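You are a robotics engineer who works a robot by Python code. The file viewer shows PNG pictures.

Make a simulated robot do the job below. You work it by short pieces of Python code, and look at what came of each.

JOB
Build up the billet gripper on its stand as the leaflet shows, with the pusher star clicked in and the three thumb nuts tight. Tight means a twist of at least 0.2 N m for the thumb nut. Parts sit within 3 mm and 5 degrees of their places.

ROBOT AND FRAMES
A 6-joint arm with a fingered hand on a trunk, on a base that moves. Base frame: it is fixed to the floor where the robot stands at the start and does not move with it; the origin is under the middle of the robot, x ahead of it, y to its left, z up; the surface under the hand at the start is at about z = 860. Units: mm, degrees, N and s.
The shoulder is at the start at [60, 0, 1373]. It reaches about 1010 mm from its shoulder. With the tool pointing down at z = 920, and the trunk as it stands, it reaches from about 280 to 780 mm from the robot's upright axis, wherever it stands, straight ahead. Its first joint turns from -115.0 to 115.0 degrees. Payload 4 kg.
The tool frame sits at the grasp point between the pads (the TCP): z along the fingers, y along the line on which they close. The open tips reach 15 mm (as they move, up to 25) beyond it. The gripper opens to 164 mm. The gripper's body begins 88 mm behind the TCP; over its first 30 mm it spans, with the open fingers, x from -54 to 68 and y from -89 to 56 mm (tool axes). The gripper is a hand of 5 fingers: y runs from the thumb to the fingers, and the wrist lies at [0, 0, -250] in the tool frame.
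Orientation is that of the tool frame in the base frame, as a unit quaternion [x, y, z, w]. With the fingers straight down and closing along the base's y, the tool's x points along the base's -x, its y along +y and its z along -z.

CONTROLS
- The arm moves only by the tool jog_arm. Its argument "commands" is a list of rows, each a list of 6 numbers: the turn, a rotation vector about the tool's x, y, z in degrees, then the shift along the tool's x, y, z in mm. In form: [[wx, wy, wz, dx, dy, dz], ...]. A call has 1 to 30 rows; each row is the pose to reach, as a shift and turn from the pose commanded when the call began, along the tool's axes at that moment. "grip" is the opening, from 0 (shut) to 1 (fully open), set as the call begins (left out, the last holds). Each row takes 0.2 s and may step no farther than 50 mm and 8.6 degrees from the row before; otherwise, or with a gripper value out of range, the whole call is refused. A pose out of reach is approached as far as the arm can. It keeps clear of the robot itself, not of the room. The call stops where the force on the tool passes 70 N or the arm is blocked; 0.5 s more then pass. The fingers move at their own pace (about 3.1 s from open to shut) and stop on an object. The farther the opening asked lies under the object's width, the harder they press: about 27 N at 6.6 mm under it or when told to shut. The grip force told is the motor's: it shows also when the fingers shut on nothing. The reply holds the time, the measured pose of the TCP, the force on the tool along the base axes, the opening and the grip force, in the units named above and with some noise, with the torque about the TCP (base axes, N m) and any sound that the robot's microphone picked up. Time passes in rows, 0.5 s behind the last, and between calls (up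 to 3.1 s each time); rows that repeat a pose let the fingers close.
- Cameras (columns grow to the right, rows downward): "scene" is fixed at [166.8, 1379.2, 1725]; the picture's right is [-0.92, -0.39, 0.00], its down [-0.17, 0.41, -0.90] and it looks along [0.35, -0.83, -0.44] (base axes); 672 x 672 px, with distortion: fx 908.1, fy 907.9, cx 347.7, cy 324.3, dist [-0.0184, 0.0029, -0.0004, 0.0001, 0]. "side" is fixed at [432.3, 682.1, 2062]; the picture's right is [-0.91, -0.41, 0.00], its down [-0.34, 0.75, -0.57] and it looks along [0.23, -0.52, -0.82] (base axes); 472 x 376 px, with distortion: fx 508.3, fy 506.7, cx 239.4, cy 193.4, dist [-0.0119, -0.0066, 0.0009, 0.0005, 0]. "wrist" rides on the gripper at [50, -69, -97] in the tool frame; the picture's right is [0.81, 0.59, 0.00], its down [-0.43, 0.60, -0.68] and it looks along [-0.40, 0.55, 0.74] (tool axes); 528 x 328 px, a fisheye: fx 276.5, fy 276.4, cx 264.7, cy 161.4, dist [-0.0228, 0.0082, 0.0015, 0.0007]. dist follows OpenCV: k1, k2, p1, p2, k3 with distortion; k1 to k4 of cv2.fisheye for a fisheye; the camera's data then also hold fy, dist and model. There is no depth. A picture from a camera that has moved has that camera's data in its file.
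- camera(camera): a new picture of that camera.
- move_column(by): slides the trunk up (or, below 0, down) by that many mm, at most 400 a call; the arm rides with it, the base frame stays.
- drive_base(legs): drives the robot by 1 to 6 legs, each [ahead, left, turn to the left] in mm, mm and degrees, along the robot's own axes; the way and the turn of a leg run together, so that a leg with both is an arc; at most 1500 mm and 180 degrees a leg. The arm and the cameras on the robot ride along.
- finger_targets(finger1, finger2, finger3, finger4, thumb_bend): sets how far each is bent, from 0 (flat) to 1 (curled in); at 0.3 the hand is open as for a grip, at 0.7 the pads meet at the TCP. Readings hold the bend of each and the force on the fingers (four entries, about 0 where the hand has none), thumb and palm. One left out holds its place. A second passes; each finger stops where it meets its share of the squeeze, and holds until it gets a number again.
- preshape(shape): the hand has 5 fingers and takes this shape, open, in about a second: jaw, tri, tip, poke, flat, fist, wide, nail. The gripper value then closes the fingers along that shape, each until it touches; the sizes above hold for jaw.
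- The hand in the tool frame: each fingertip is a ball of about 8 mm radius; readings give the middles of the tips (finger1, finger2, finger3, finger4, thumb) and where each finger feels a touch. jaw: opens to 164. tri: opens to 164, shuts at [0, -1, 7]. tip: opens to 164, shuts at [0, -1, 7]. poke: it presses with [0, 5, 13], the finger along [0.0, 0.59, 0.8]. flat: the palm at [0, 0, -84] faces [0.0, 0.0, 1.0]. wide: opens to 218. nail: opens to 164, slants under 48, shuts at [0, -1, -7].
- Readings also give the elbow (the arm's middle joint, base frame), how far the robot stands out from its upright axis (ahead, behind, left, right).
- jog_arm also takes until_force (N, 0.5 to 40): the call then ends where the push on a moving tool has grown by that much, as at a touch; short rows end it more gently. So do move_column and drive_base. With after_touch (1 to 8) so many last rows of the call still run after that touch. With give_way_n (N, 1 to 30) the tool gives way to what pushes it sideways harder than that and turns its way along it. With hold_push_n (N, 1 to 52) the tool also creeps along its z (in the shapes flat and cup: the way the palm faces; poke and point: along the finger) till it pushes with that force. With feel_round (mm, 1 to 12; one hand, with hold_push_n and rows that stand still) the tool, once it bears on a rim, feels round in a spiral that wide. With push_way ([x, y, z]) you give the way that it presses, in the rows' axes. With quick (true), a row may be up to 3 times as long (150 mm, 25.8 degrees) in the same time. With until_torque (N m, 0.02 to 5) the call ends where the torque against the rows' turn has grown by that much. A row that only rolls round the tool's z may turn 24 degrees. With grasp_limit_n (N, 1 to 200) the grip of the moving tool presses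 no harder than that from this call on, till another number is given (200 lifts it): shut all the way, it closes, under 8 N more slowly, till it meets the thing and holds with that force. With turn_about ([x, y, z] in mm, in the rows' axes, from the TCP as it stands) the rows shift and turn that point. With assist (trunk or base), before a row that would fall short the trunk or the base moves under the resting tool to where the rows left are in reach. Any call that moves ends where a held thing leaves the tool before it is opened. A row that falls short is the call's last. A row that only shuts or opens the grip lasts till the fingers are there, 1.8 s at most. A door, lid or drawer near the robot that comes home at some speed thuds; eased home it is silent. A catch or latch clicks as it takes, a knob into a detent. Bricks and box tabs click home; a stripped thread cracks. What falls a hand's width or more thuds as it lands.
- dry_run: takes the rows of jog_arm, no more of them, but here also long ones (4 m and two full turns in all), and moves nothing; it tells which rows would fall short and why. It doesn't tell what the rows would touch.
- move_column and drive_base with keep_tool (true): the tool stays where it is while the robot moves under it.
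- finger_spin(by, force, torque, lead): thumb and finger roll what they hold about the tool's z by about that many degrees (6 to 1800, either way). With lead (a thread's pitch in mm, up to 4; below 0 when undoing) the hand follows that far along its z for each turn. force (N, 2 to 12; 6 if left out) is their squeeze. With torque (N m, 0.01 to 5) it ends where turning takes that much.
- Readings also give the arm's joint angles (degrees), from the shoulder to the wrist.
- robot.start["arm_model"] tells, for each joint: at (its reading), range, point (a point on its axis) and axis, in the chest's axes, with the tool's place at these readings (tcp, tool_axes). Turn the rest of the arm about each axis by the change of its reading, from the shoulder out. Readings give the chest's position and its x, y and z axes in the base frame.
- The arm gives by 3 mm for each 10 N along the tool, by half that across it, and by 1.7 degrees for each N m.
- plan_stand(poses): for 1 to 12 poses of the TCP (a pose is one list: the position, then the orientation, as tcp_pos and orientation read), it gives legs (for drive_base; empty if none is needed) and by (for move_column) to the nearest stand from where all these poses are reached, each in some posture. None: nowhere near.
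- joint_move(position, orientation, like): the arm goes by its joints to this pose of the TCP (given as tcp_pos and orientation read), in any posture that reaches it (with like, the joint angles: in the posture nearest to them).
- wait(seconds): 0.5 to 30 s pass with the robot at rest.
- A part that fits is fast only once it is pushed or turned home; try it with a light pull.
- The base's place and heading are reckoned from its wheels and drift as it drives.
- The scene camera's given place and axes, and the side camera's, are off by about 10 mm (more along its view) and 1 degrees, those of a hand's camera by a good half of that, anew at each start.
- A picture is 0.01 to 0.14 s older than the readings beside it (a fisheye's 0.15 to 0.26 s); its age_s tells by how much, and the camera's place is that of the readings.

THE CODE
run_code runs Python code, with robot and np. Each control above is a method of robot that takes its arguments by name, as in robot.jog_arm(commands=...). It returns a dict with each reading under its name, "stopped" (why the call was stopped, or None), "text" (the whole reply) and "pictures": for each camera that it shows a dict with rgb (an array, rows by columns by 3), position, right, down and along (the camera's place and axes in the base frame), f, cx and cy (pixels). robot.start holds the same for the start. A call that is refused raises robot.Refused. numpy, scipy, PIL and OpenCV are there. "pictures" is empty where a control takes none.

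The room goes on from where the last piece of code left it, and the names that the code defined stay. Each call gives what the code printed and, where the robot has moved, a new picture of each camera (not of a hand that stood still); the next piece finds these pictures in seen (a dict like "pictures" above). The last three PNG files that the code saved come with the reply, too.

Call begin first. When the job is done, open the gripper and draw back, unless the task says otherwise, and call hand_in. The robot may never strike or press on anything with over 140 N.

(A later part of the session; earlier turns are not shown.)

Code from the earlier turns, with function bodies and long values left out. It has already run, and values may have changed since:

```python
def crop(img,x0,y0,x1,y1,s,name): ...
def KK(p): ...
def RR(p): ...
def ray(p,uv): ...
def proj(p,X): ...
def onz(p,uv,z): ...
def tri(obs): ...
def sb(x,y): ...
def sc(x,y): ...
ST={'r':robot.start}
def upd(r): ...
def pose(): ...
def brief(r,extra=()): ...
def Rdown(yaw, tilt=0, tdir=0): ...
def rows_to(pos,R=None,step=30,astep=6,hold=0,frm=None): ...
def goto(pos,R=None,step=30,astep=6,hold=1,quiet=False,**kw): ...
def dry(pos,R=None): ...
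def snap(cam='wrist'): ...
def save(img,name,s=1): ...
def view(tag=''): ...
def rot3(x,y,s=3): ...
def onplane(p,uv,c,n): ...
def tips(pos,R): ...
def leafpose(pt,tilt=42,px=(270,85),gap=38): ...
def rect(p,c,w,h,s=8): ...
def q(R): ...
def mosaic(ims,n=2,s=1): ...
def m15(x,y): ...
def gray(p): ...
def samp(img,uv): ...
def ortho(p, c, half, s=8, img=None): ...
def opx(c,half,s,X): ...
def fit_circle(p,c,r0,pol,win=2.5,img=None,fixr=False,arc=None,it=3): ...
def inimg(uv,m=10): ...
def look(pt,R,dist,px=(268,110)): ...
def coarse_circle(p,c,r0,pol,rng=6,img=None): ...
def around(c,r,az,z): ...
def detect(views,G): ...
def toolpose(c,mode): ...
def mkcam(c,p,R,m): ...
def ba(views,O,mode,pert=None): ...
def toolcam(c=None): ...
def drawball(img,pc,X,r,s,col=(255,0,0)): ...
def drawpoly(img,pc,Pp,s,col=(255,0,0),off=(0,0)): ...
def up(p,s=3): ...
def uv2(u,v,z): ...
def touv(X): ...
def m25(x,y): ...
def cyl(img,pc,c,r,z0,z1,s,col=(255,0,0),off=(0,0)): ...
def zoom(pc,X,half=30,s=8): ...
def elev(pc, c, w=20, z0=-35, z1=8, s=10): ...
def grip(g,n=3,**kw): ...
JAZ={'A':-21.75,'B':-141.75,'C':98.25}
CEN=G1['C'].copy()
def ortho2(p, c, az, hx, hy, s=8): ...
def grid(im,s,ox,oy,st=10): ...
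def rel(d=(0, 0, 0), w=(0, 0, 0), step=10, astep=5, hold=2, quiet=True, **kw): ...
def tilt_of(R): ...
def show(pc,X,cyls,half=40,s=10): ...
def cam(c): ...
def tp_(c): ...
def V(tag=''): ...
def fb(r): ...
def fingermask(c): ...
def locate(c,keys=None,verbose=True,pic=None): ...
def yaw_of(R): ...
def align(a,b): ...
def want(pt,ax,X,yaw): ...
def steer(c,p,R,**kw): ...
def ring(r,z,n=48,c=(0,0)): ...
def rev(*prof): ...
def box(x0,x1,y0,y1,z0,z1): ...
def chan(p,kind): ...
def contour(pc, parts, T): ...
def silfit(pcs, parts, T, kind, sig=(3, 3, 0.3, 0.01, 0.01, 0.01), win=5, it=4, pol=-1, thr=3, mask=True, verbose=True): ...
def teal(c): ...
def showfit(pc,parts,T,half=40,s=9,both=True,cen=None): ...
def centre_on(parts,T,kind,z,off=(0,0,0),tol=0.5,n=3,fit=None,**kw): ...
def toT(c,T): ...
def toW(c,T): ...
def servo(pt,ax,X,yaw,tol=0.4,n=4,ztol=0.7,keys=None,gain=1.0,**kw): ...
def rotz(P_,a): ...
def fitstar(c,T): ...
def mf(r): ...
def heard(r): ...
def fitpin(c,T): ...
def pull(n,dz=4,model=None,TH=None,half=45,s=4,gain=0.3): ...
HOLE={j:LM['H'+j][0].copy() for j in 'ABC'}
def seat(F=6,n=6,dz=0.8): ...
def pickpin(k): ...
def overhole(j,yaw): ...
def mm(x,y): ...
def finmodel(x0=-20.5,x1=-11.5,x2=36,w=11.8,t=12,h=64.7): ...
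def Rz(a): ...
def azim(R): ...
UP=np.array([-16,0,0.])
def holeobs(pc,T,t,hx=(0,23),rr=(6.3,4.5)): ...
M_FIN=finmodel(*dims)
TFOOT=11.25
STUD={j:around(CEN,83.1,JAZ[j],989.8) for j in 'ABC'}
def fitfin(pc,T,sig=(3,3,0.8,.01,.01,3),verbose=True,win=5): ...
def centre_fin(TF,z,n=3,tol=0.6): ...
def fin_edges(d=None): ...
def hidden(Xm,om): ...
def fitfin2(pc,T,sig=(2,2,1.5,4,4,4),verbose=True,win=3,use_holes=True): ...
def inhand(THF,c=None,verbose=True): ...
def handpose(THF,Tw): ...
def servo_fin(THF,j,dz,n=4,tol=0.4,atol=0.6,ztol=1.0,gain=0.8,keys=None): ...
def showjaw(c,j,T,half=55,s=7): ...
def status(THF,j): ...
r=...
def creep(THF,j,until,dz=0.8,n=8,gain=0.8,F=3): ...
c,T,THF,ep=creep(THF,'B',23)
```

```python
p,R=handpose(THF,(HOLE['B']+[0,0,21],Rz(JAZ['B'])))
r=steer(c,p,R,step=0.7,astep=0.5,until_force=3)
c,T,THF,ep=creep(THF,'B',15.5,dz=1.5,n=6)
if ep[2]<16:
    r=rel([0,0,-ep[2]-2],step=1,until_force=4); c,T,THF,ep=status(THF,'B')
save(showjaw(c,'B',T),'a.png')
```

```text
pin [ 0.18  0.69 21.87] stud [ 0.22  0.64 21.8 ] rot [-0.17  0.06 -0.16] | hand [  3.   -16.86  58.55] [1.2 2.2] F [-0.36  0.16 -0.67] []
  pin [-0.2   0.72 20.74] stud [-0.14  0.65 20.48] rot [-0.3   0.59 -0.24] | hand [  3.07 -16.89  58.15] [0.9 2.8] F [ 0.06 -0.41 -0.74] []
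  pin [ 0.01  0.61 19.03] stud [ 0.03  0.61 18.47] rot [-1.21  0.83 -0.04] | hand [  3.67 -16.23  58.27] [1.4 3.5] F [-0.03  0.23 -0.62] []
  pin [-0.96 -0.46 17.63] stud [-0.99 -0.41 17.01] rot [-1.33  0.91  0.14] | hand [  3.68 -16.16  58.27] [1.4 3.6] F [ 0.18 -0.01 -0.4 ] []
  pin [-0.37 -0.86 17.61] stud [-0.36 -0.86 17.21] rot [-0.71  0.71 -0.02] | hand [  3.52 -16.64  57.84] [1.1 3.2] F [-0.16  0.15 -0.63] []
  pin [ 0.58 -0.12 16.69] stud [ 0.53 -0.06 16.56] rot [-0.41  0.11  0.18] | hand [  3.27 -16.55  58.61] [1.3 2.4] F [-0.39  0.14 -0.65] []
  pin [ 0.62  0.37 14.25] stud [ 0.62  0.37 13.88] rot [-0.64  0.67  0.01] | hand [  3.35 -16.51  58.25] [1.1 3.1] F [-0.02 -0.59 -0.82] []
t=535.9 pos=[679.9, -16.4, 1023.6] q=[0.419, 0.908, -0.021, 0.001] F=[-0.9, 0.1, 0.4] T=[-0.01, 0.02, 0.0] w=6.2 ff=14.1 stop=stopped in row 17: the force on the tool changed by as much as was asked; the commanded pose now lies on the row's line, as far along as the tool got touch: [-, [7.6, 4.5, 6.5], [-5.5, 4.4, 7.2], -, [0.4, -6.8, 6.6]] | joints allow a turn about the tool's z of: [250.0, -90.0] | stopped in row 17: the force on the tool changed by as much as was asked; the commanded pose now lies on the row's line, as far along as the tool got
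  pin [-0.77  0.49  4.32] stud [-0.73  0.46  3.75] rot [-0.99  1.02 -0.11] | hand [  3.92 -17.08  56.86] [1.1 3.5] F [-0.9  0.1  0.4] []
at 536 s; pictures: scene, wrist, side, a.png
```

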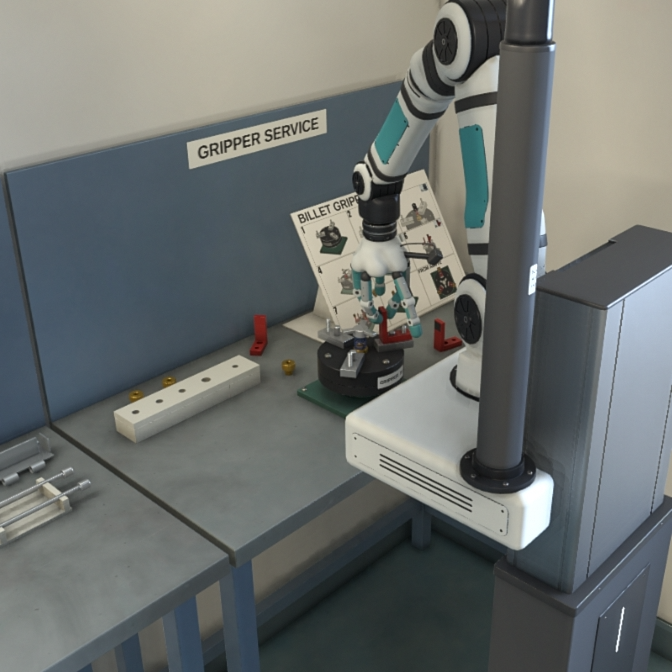

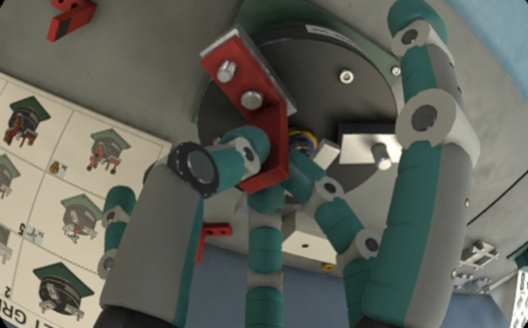

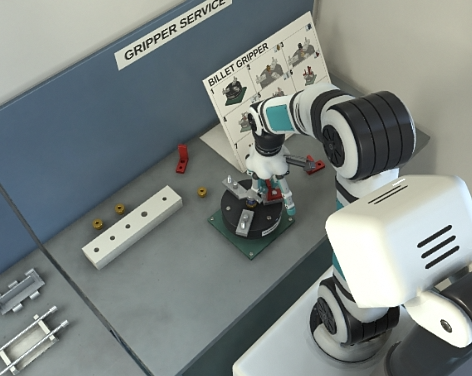

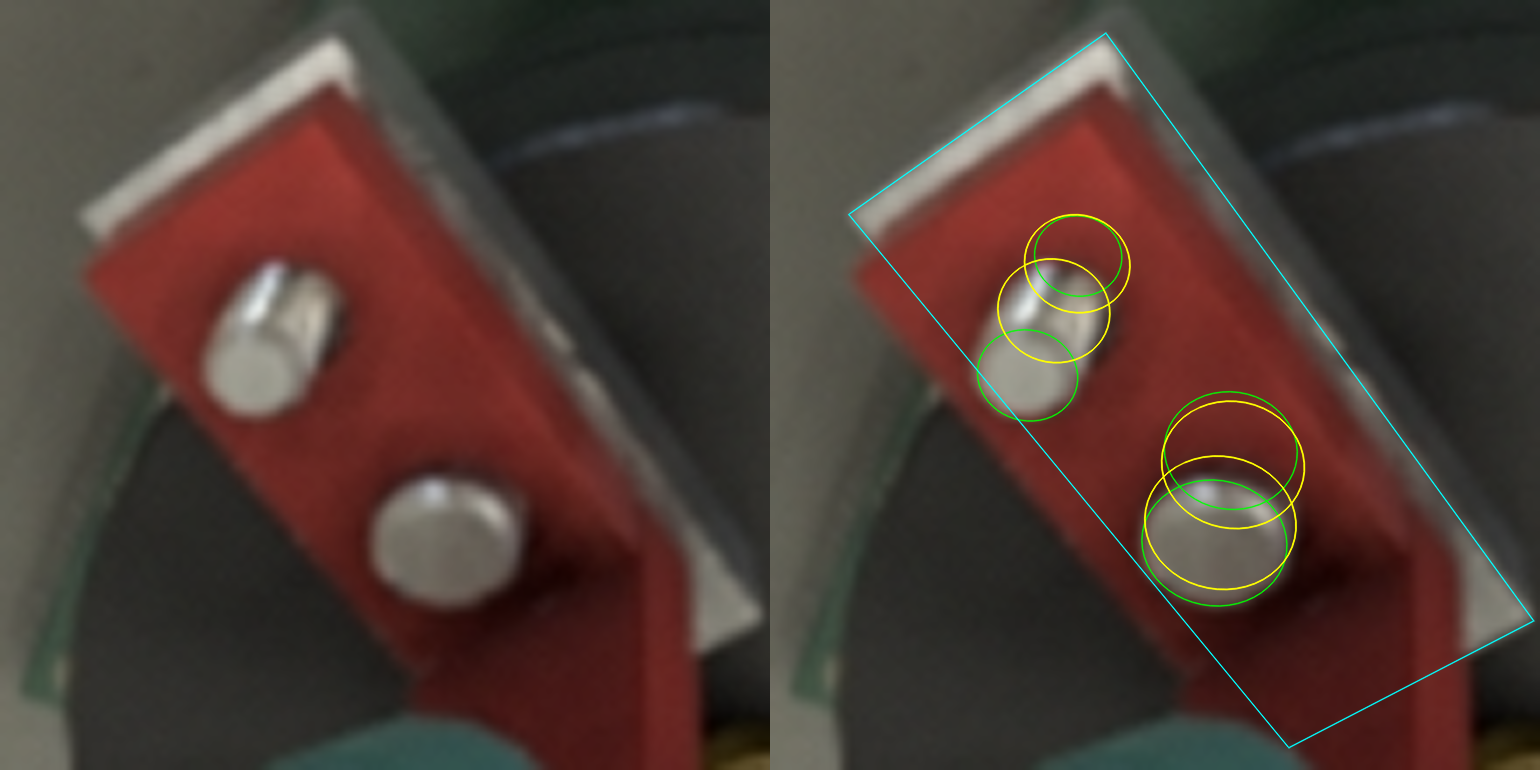

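```python
seat(F=7,n=8)
r=grip(0.14,n=5); fb(r)
r=rel([0,0,40],step=5,until_force=4); r=grip(0.4)
c1=locate(V()); 
def checkfin(c,j):
    T=fitfin2(c,(HOLE[j].copy(),Rz(JAZ[j])),use_holes=False,verbose=False,sig=(2,2,2,3,3,3)); print(j,'off',T[0]-HOLE[j],'rot',np.degrees((T[1]*Rz(JAZ[j]).inv()).as_rotvec())); return T
T=checkfin(c1,'B'); a=showjaw(c1,'B',(HOLE['B'],Rz(JAZ['B'])))
s_=snap('scene'); save(zoom(s_,CEN+[0,0,20],60,8)[0],'b.png'); save(a,'a.png')
```

```text
down [679.4, -15.9, 1023.4] [-0.21  0.17  1.18] [] 6.4
  down [679.8, -15.9, 1023.1] [-1.09  0.    4.07] [] 6.4
  down [679.7, -16.6, 1023.7] [-1.28  0.87  6.05] [] 7.0
  down [680.0, -16.5, 1023.6] [-1.76  0.49  6.29] [] 7.2
  down [679.7, -16.6, 1023.4] [-1.12  0.99  8.36] [] 7.2
   w 22.6 ff [0.0, 0.0, 0.1, 0.0, 0.0, 0.1] tips [[11.2, 16.3, 7.0], [-12.3, 15.3, 6.9], [0.0, -18.7, 6.3]] ['mean force: [-0.05, -0.04, 0.15]'] None
loc ['SA', 'SB', 'SC', 'P1'] corr [-0.59 -0.73 -0.17 -0.03  0.05 -0.04] res 0.52 P [ 679.61  -15.93 1061.81] tilt [ 2.12 -0.99] yaw -49.54
B off [-0.25  0.2   2.78] rot [ 0.03 -1.18 -1.03]
at 550 s; pictures: scene, wrist, side, b.png, a.png
```

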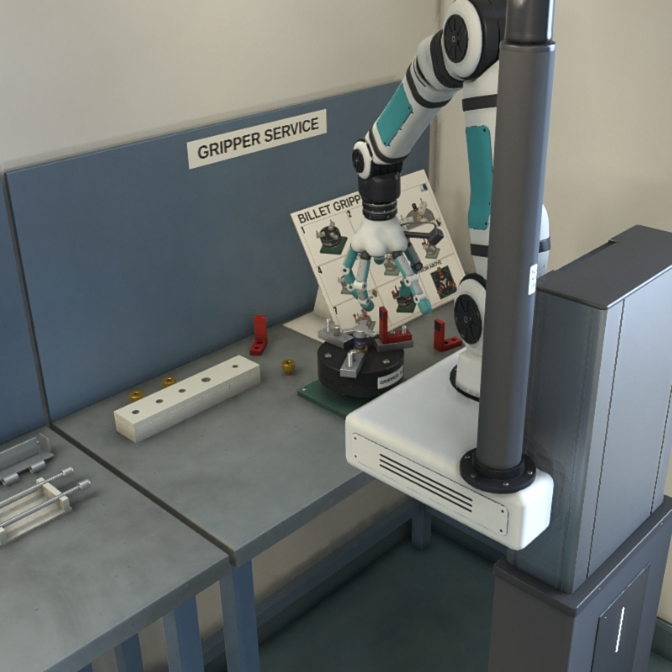

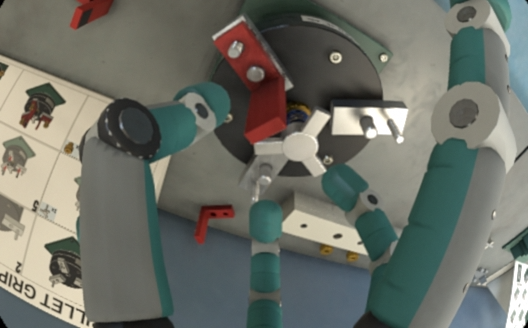

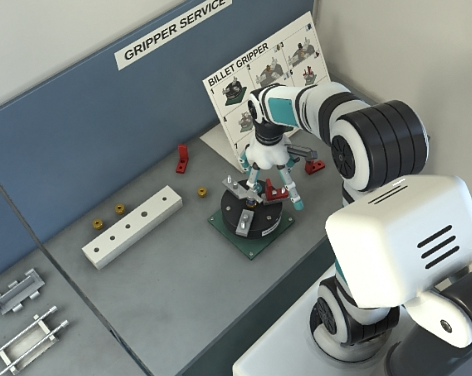

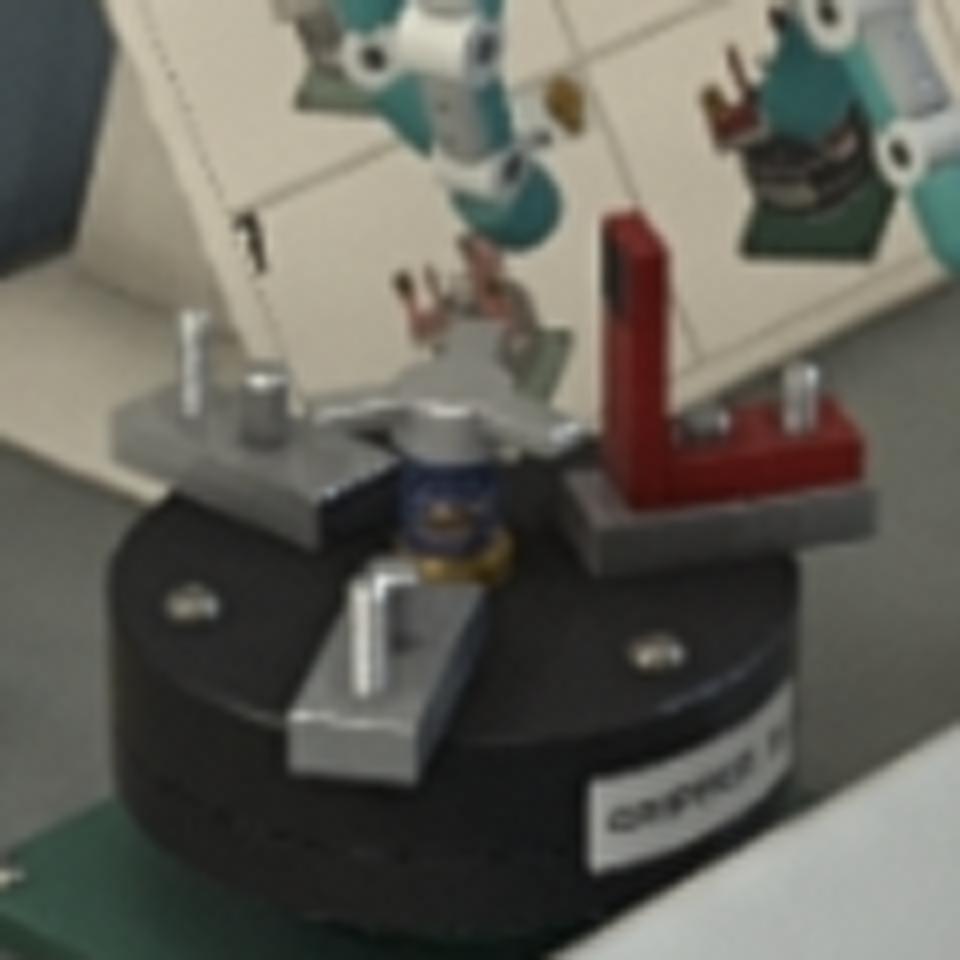

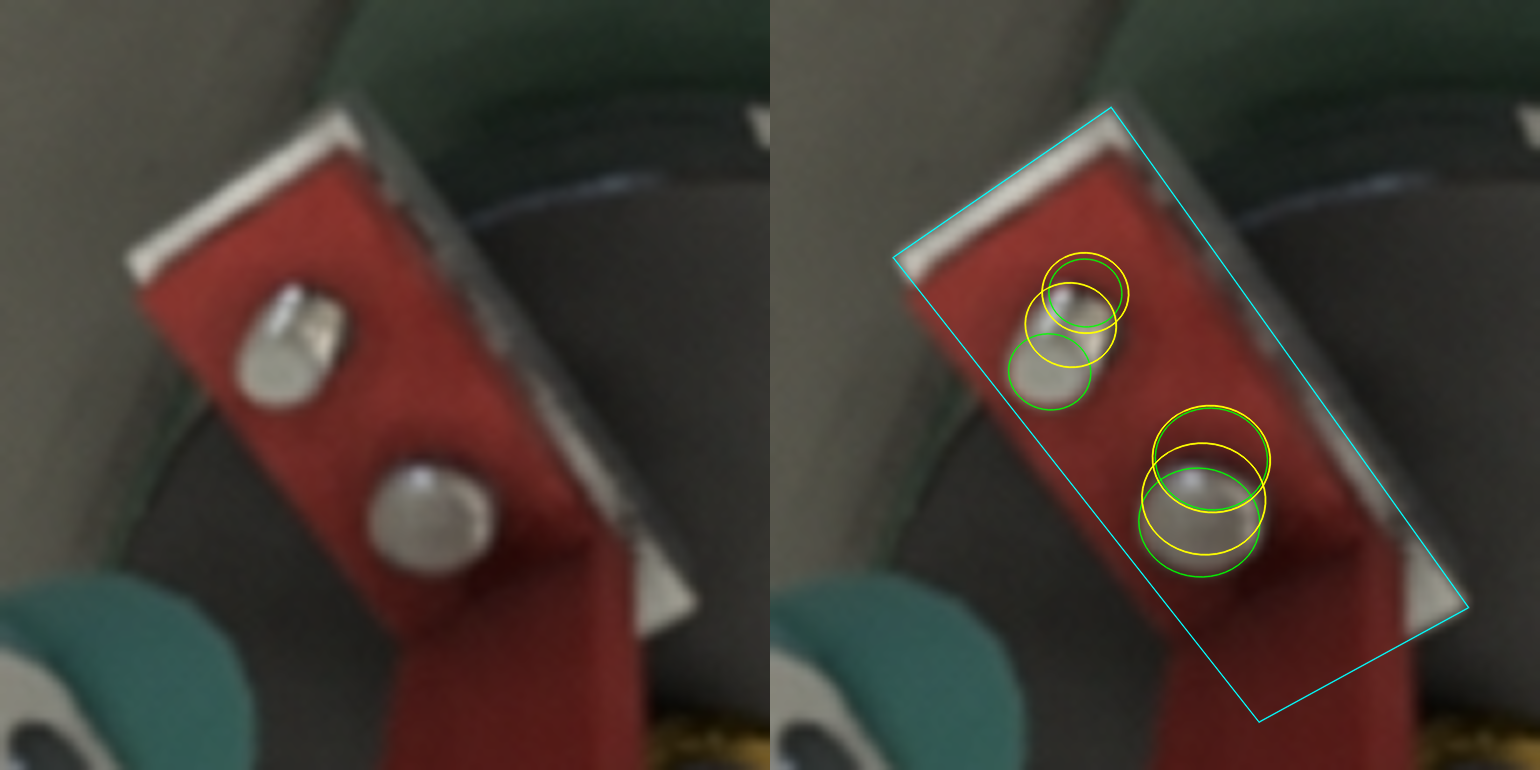

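```python
goto([690,-10,1090],Rdown(-51.75),quiet=True,step=15)
vs=[c1]
for yaw,xy in ((-141.75,(670,-25)),(-285,(680,-5)),(-195,(640,-60))):
    goto([xy[0],xy[1],1085],Rdown(yaw),astep=8,hold=2,quiet=True,grip=0.6); vs.append(locate(V()))
for v in vs: checkfin(v,'B')
T=silfit(vs,M_FIN,(HOLE['B'].copy(),Rz(JAZ['B'])),'red',sig=(2,2,4,2,2,2)); print(T[0]-HOLE['B'])
T0=(HOLE['B'].copy(),Rz(JAZ['B']))
save(mosaic([showfit(v,M_FIN,T0,50,5.3,False) for v in vs[1:]]+[showfit(v,M_FIN,T,50,5.3,False) for v in vs[1:]],3),'a.png')
```

```text
loc ['SB', 'P2', 'STAR'] corr [ 0.38 -0.75  1.22  0.02 -0.07 -0.13] res 0.27 P [ 668.73  -24.45 1085.34] tilt [-0.4   0.22] yaw -141.85
loc ['SA', 'SC', 'STAR'] corr [-0.8   0.71  0.91  0.    0.04  0.03] res 0.12 P [ 680.97   -5.2  1087.58] tilt [ 0.12 -0.02] yaw -284.9
no landmarks
B off [-0.25  0.2   2.78] rot [ 0.03 -1.18 -1.03]
B off [0.67 1.22 2.25] rot [-0.46 -0.26 -1.12]
B off [ 0.04  0.27 -0.12] rot [ 0.36  0.35 -0.07]
B off [1.53 1.57 3.79] rot [ 0.67 -0.13 -0.54]
fit [ 0.6   0.26  1.15 -0.2  -0.62 -0.96] n 543 med -0.22 mad 0.53
[0.6  0.26 1.15]
at 561 s; pictures: scene, wrist, side, a.png
```

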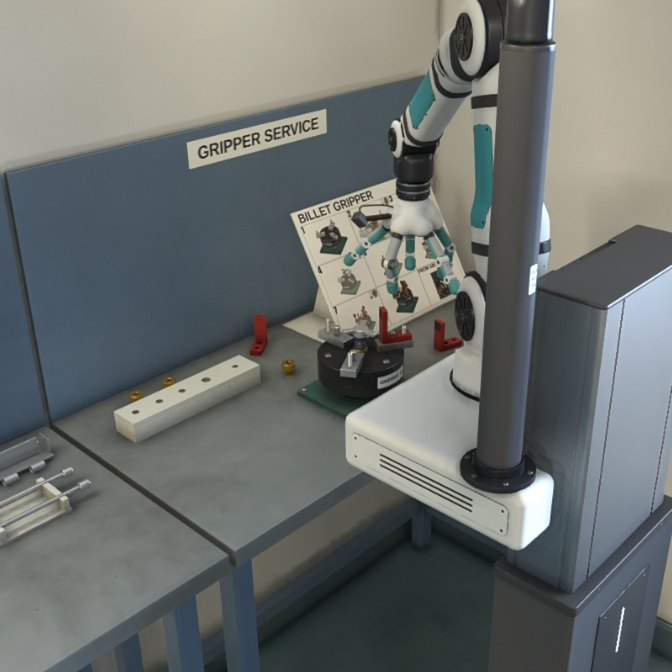

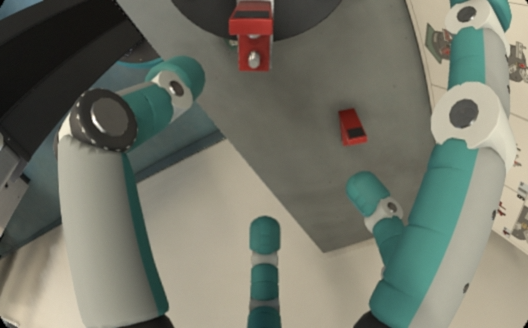

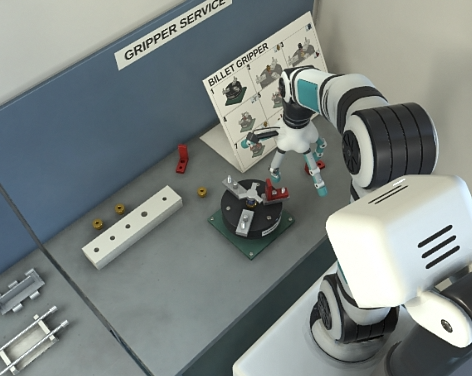

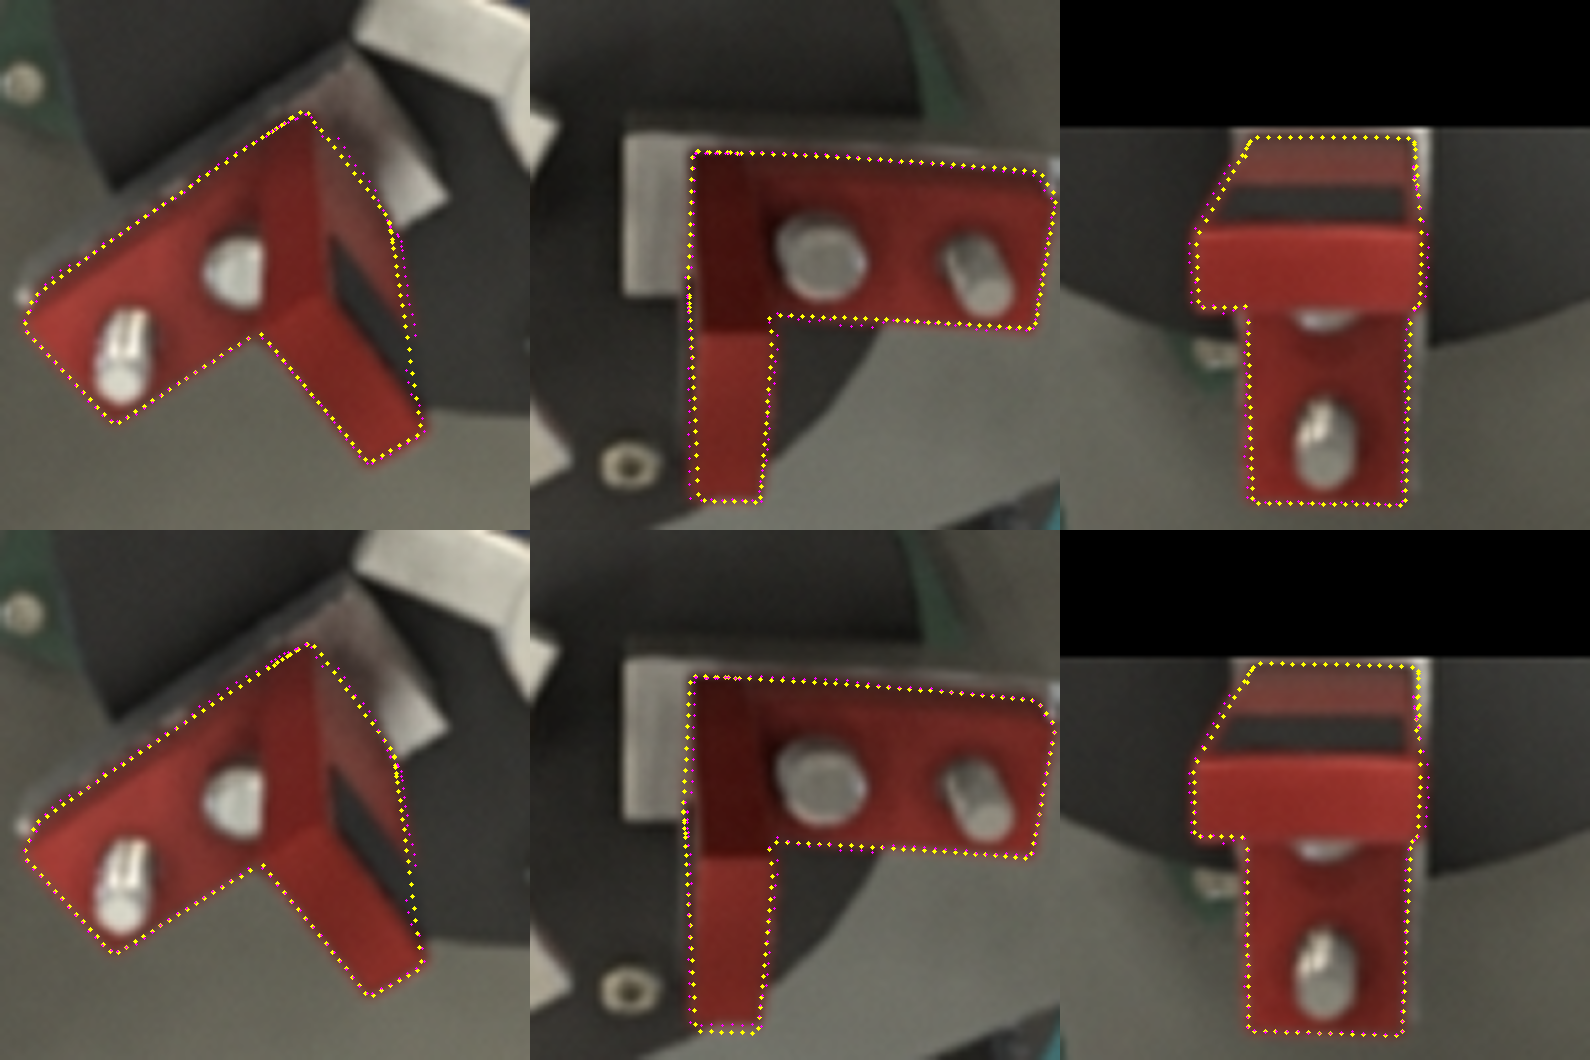

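```python
c=vs[-1]
print(onz(c,(354,140),925.5))
goto([610,-190,1085],Rdown(-120),astep=8,quiet=True)
goto([615,-225,1000],Rdown(-60),astep=8,hold=2,quiet=True,grip=0.4); c=V(); print(ST['r']['joint angles'])
save(up(c,3),'a.png')
```

```text
[ 625.43 -208.19  925.5 ]
[45.8, 31.7, 0.0, 98.7, 0.2, 49.7, -97.1]
at 566 s; pictures: scene, wrist, side, a.png
```

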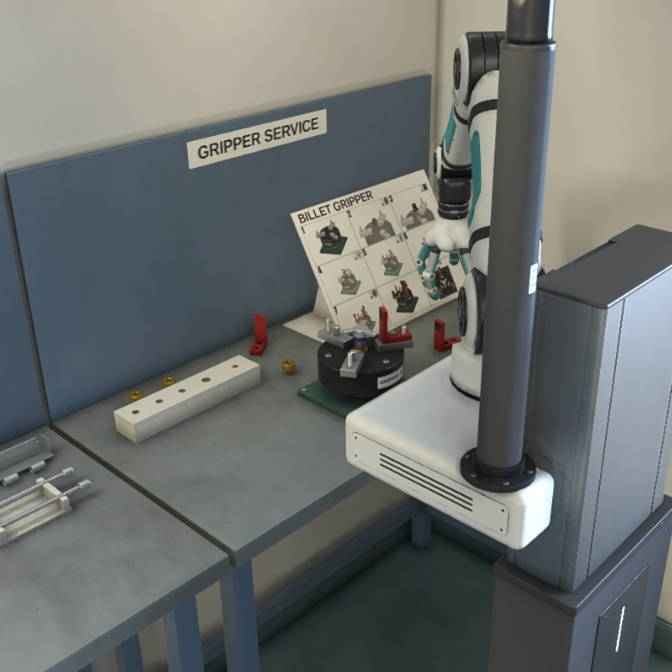

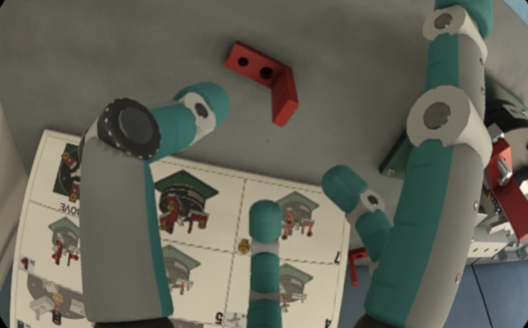

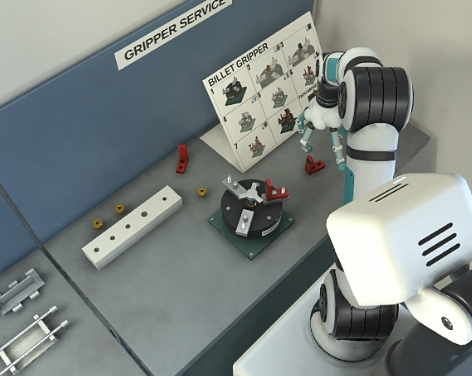

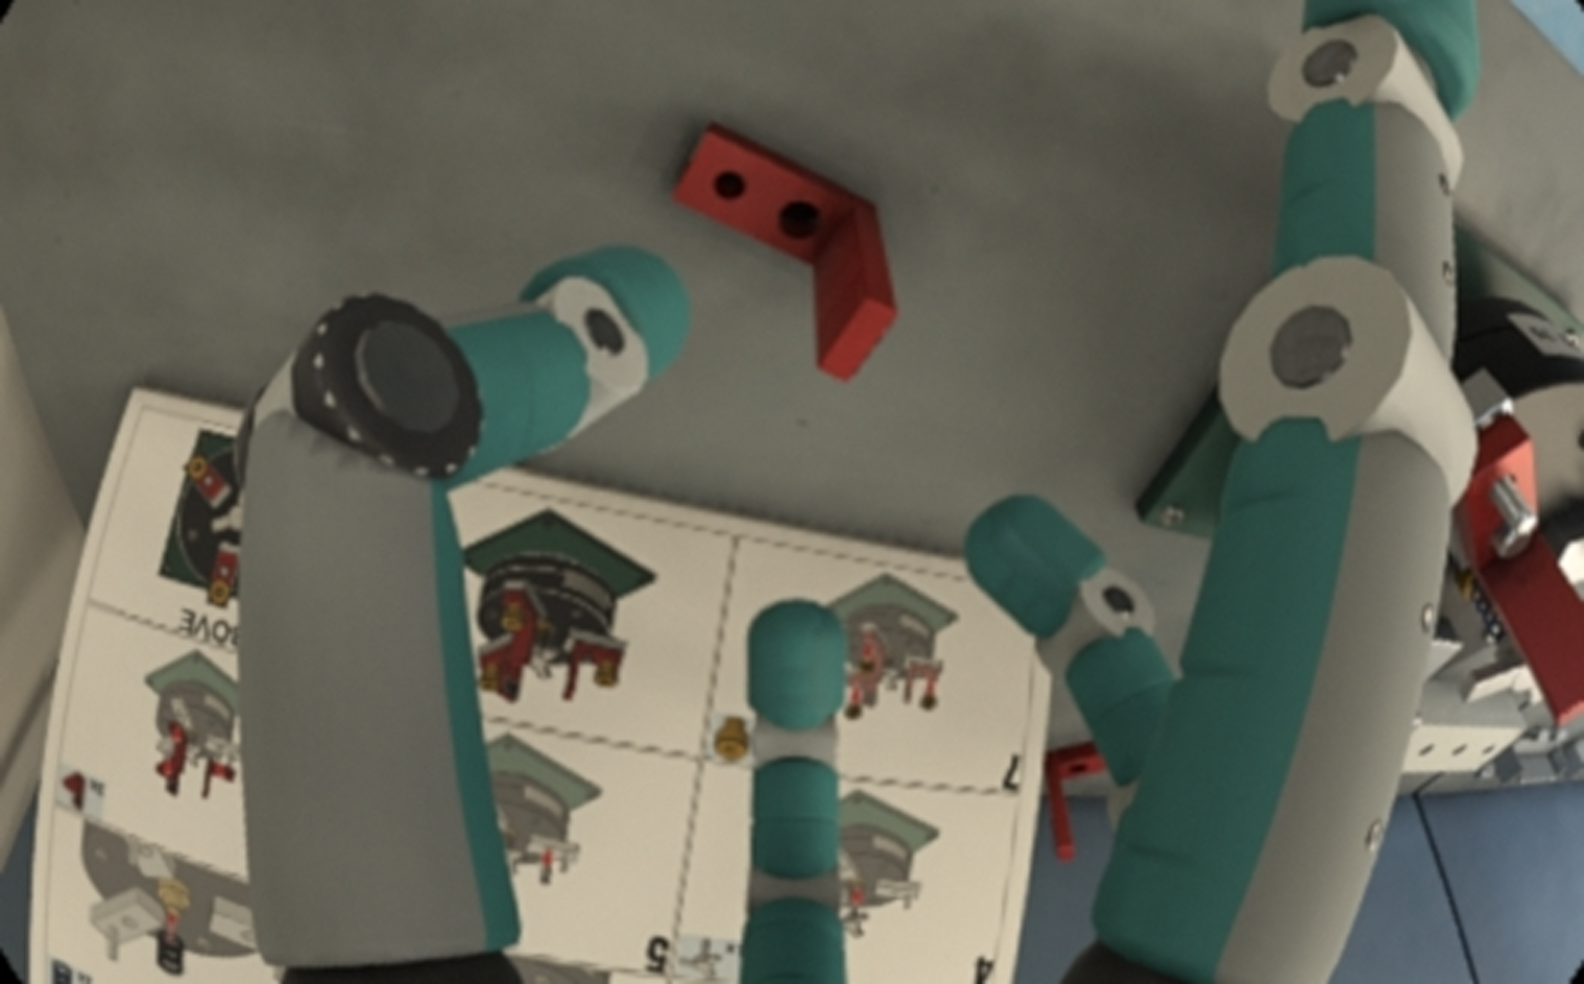

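```python
def px3(x,y): return ((x+.5)/3-.5,(y+.5)/3-.5)
print('leaflet edge uv',touv(onz(c,[px3(515,468),px3(960,552)],862)))
hp,hs=onz(c,[px3(799,218),px3(729,185)],871.7); az=np.degrees(np.arctan2(*(hs-hp)[[1,0]])); print(hp,az)
TF=fitfin(c,(np.r_[hp[:2],860.4],Rz(az)))
def pickfin(TF,yaw):
    g=TF[0]+TF[1].apply(UP)
    print('tips uv',touv(tips([g[0],g[1],920],Rdown(yaw))).round().tolist())
    goto([g[0],g[1],990],Rdown(yaw),grip=0.25,quiet=True)
    goto([g[0],g[1],948],Rdown(yaw),step=10,hold=2,quiet=True,until_force=4)
    c,TF=centre_fin(TF,920)
    THF=toT(c,TF); print(THF[0])
    if ST['r']['stopped']: return c,TF,THF
    r=grip(0,n=12,grasp_limit_n=14); fb(r)
    r=rel([0,0,8],step=2); fb(r)
    c=V(); T=fitfin(c,toW(c,THF),sig=(2,2,1,4,4,4),win=6)
    return inhand(toT(c,T),c)
c,T,THF=pickfin(TF,azim(TF[1])-270+360)
save(showfit(c,M_FIN,T,80,5),'a.png')
```

```text
leaflet edge uv [[790.22 -59.44 862.  ]
 [786.1  125.93 862.  ]]
[ 617.32 -226.83  871.7 ] -124.10384520595922
  fin [ 617.98 -226.98  860.34] az -125.28 up [0. 0.] n 132 holes 2 mad 0.28
tips uv [[547.0, 24.0, 927.0], [647.0, 72.0, 914.0], [692.0, 60.0, 914.0], [758.0, -26.0, 926.0], [652.0, -6.0, 912.0]]
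  fin [ 617.25 -226.58  859.9 ] az -125.38 up [0. 0.] n 172 holes 2 mad 0.17
  err [  0.26   0.79 -27.81] dyaw -0.07
  fin [ 617.57 -225.4   860.31] az -125.62 up [0. 0.] n 180 holes 2 mad 0.21
  err [0.26 1.12 0.9 ] dyaw -0.37
  fin [ 617.84 -225.7   860.54] az -125.58 up [0. 0.] n 185 holes 2 mad 0.23
  err [-0.75  0.89 -0.35] dyaw -0.29
  fin [ 618.87 -226.2   860.17] az -125.7 up [-0.  0.] n 178 holes 2 mad 0.2
  err [ 0.74 -0.5  -0.51] dyaw -0.41
[ -0.69 -17.27  60.03]
   w 7.7 ff [0.0, 8.4, 8.5, 0.1, 13.8, 0.1] tips [[6.7, 8.5, 7.3], [-6.6, 8.9, 6.8], [-0.3, -12.2, 6.9]] ['mean force: [-0.05, 0.01, -0.02]', 'touch: [-, [4.4, 5.4, 7.0], [-5.3, 4.7, 6.6], -, [0.6, -6.4, 6.3]]'] None
   w 7.9 ff [0.1, 8.3, 8.7, 0.0, 14.4, 0.0] tips [[6.7, 8.5, 7.3], [-6.6, 8.9, 6.8], [-0.3, -12.2, 6.9]] ['mean force: [-0.52, -0.01, -0.61]', 'touch: [-, [5.6, 3.8, 6.9], [-6.0, 4.2, 6.4], -, [-0.2, -6.4, 5.8]]'] None
  fin [ 618.32 -225.48  867.97] az -126.28 up [0.74 0.06] n 156 holes 2 mad 0.26
  in hand [ -0.54 -17.05  59.87] up [0.5 0.9] az -89.5 n 277
at 579 s; pictures: scene, wrist, side, a.png
```

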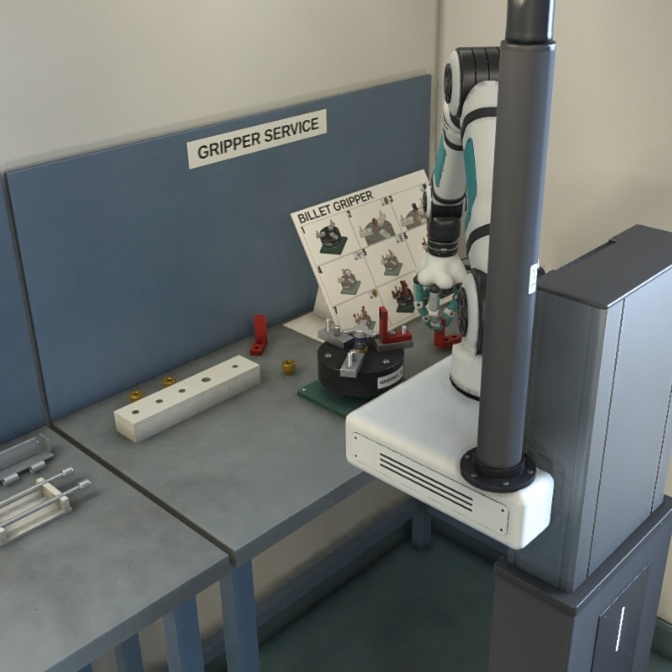

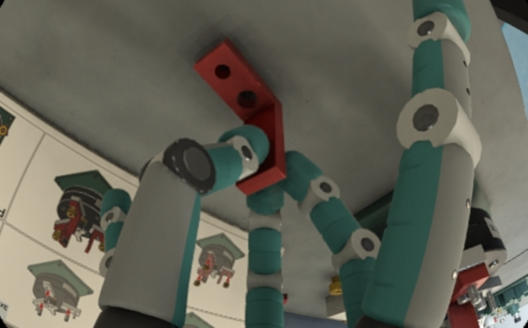

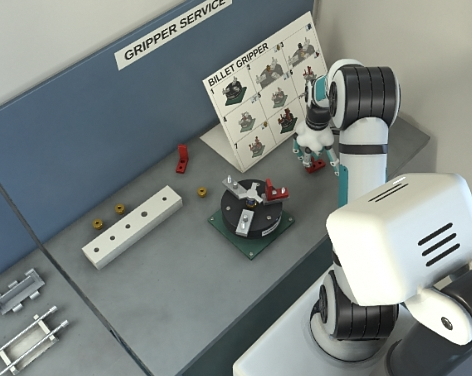

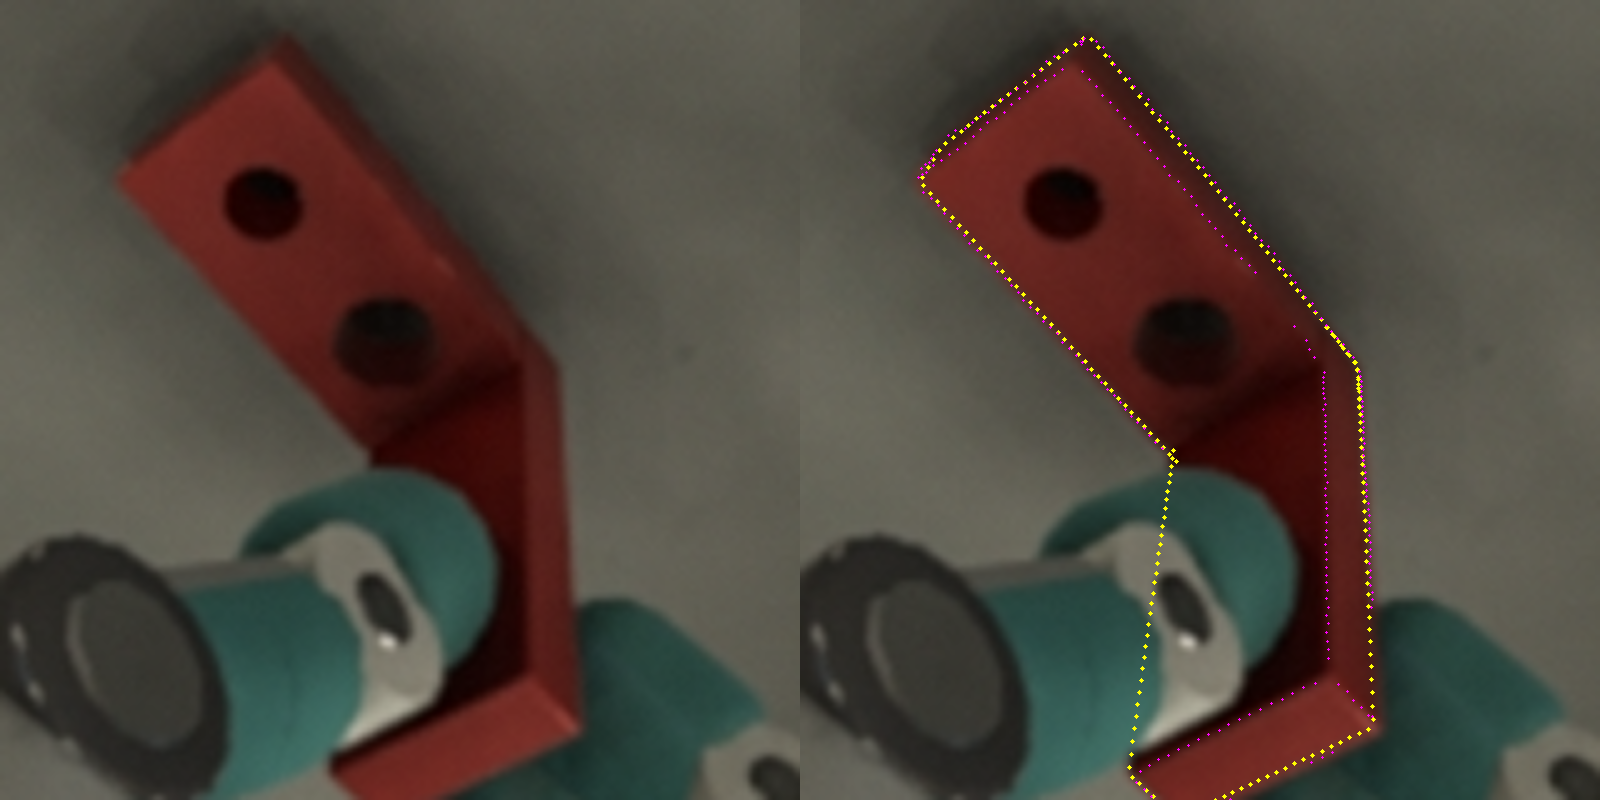

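```python
r=rel([0,0,185],step=15); fb(r)
j='A'; H=HOLE[j]
r=goto([680,-100,1115],Rdown(-165),step=20,astep=6,quiet=True); fb(r)
p,R=handpose(THF,(H+[0,0,90],Rz(JAZ[j])))
r=goto(p,R,step=20,hold=2); fb(r); print(r['joint angles'])
c=locate(V(),pic='c.png'); c,T,THF=inhand(THF,c); print(T[0]-H,azim(T[1])-JAZ[j])
c,T,THF=servo_fin(THF,j,42,n=2,tol=0.8)
save(showjaw(c,j,T),'a.png')
```

```text
w 7.9 ff [0.1, 8.4, 9.2, 0.1, 15.4, 0.0] tips [[6.7, 8.5, 7.3], [-6.6, 9.2, 5.7], [-0.3, -12.2, 6.9]] ['mean force: [-0.53, 0.04, -0.55]', 'touch: [-, [5.5, 3.5, 6.5], [-5.6, 4.2, 7.2], -, [-0.1, -6.8, 5.3]]'] None
   w 7.9 ff [0.1, 8.6, 9.2, 0.0, 16.1, 0.0] tips [[7.2, 8.9, 6.1], [-6.6, 9.2, 5.7], [-0.3, -12.2, 6.9]] ['touch: [-, [5.7, 4.8, 7.2], [-5.4, 3.8, 7.0], -, [0.3, -7.6, 5.2]]'] None
t=592.3 pos=[749.1, -5.3, 1114.0] q=[-0.567, 0.824, -0.003, 0.005] F=[0.2, -0.2, -1.3] T=[0.0, 0.0, -0.01] w=7.6 ff=14.3 stop=None mean force: [-0.2, 0.26, -0.39] | touch: [-, [5.6, 4.7, 7.2], [-5.7, 3.9, 6.9], -, [0.0, -6.9, 6.4]] | joints allow a turn about the tool's z of: [10.0, -330.0]
   w 7.6 ff [0.0, 8.4, 9.1, 0.0, 16.1, 0.1] tips [[7.2, 8.9, 6.1], [-6.6, 9.2, 5.7], [-0.6, -12.4, 6.7]] ['mean force: [-0.2, 0.26, -0.39]', 'touch: [-, [5.6, 4.7, 7.2], [-5.7, 3.9, 6.9], -, [0.0, -6.9, 6.4]]'] None
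[18.3, 8.6, 0.0, 113.7, 0.6, 57.3, 161.4]
loc ['SB', 'SC', 'P0'] corr [ 0.42  0.79 -0.48 -0.02 -0.03 -0.03] res 0.19 P [ 749.72   -4.88 1113.42] tilt [-0.04  0.72] yaw -290.93
  in hand [ -0.74 -16.9   60.36] up [0.5 1. ] az -89.8 n 292
[-0.33  2.04 89.64] 0.6070764378675122
loc ['SB', 'SC', 'P0'] corr [ 0.43  0.79 -0.43 -0.03 -0.02 -0.02] res 0.25 P [ 749.73   -4.88 1113.48] tilt [-0.04  0.71] yaw -290.91
  pin [-0.35  2.07 47.61] stud [-0.26  2.3  47.46] rot [ 0.11 -0.44 -0.61] | hand [ -0.76 -16.87  60.44] [0.5 1. ] F [-0.2   0.26 -0.39]
  pin [-0.16 -1.25 -0.44] stud [-0.18 -1.3  -0.51] rot [ 0.01 -0.19  0.15] | hand [ -0.43 -17.3   59.63] [0.6 1. ] F [ 0.05 -0.03 -0.9 ]
  pin [ 0.06 -0.68 -0.65] stud [ 0.02 -0.79 -0.64] rot [ 0.09 -0.    0.31] | hand [ -0.54 -17.33  59.82] [0.6 0.7] F [-0.02 -0.03 -0.91]
at 596 s; pictures: scene, wrist, side, c.png, a.png
```

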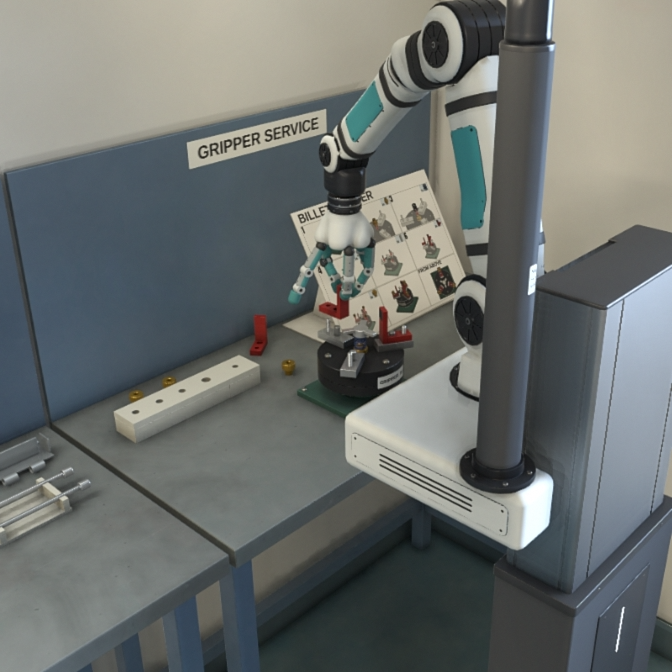

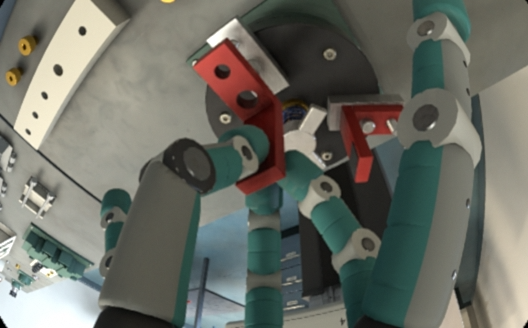

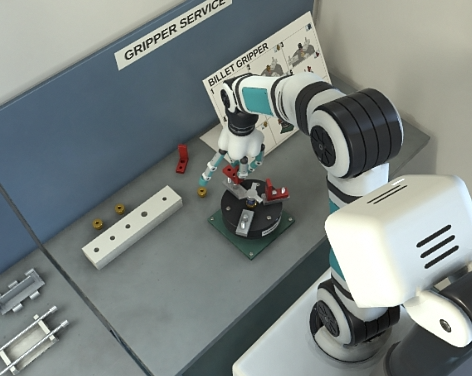

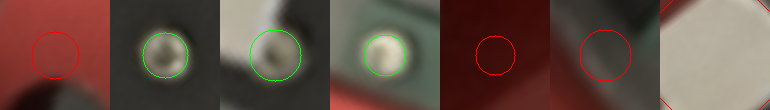

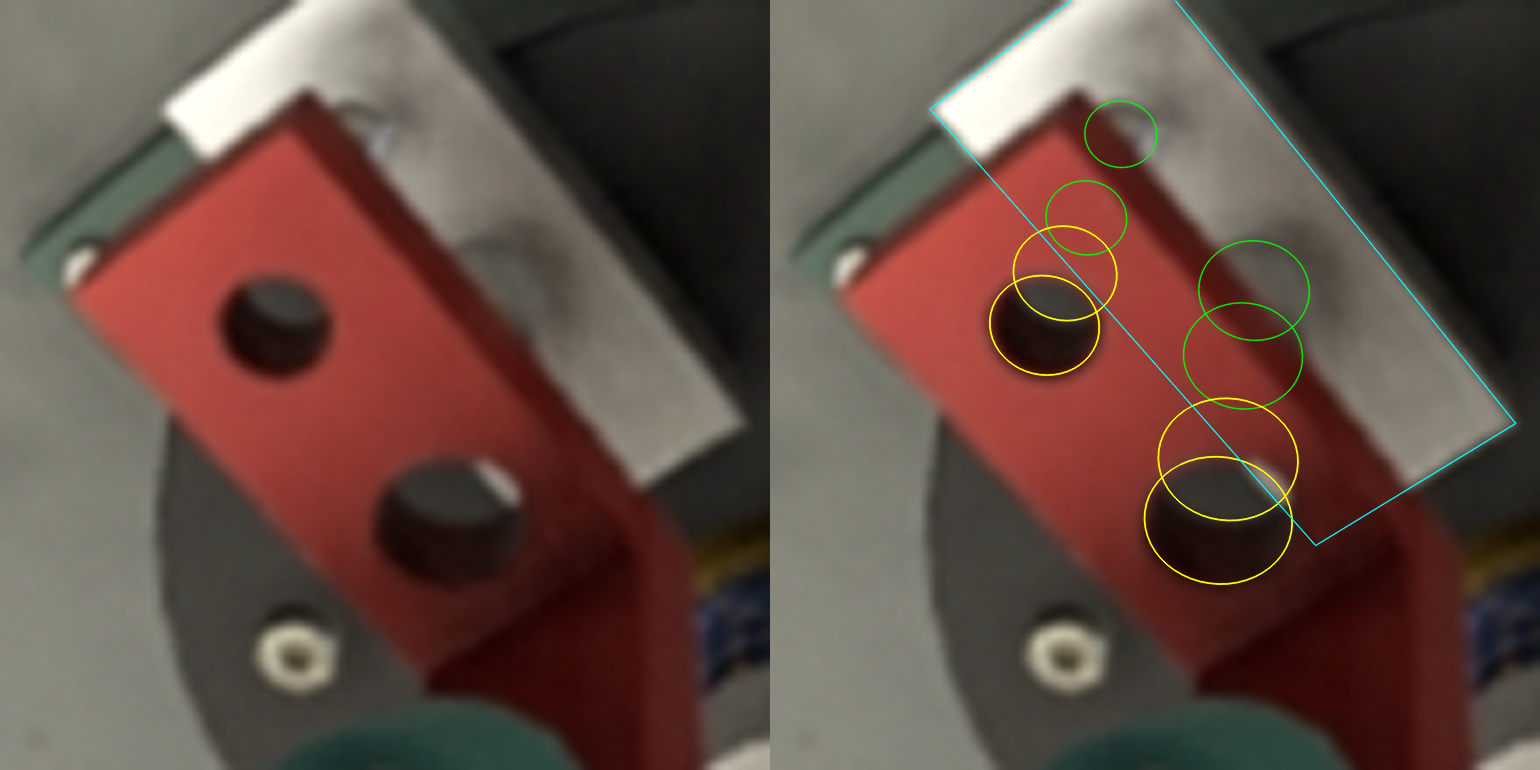

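```python
import inspect
print(pose(), j, THF)
```

```text
(array([ 749.2,   -6.8, 1064.2]), Rotation.from_matrix(array([[-0.37, -0.93,  0.02],
                            [-0.93,  0.37,  0.  ],
                            [-0.01, -0.01, -1.  ]]))) A (array([ -0.54, -17.33,  59.82]), Rotation.from_matrix(array([[ 0.  , -1.  , -0.01],
                            [-1.  , -0.  , -0.01],
                            [ 0.01,  0.01, -1.  ]])))
at 596 s; pictures: none, as the robot has not moved
```

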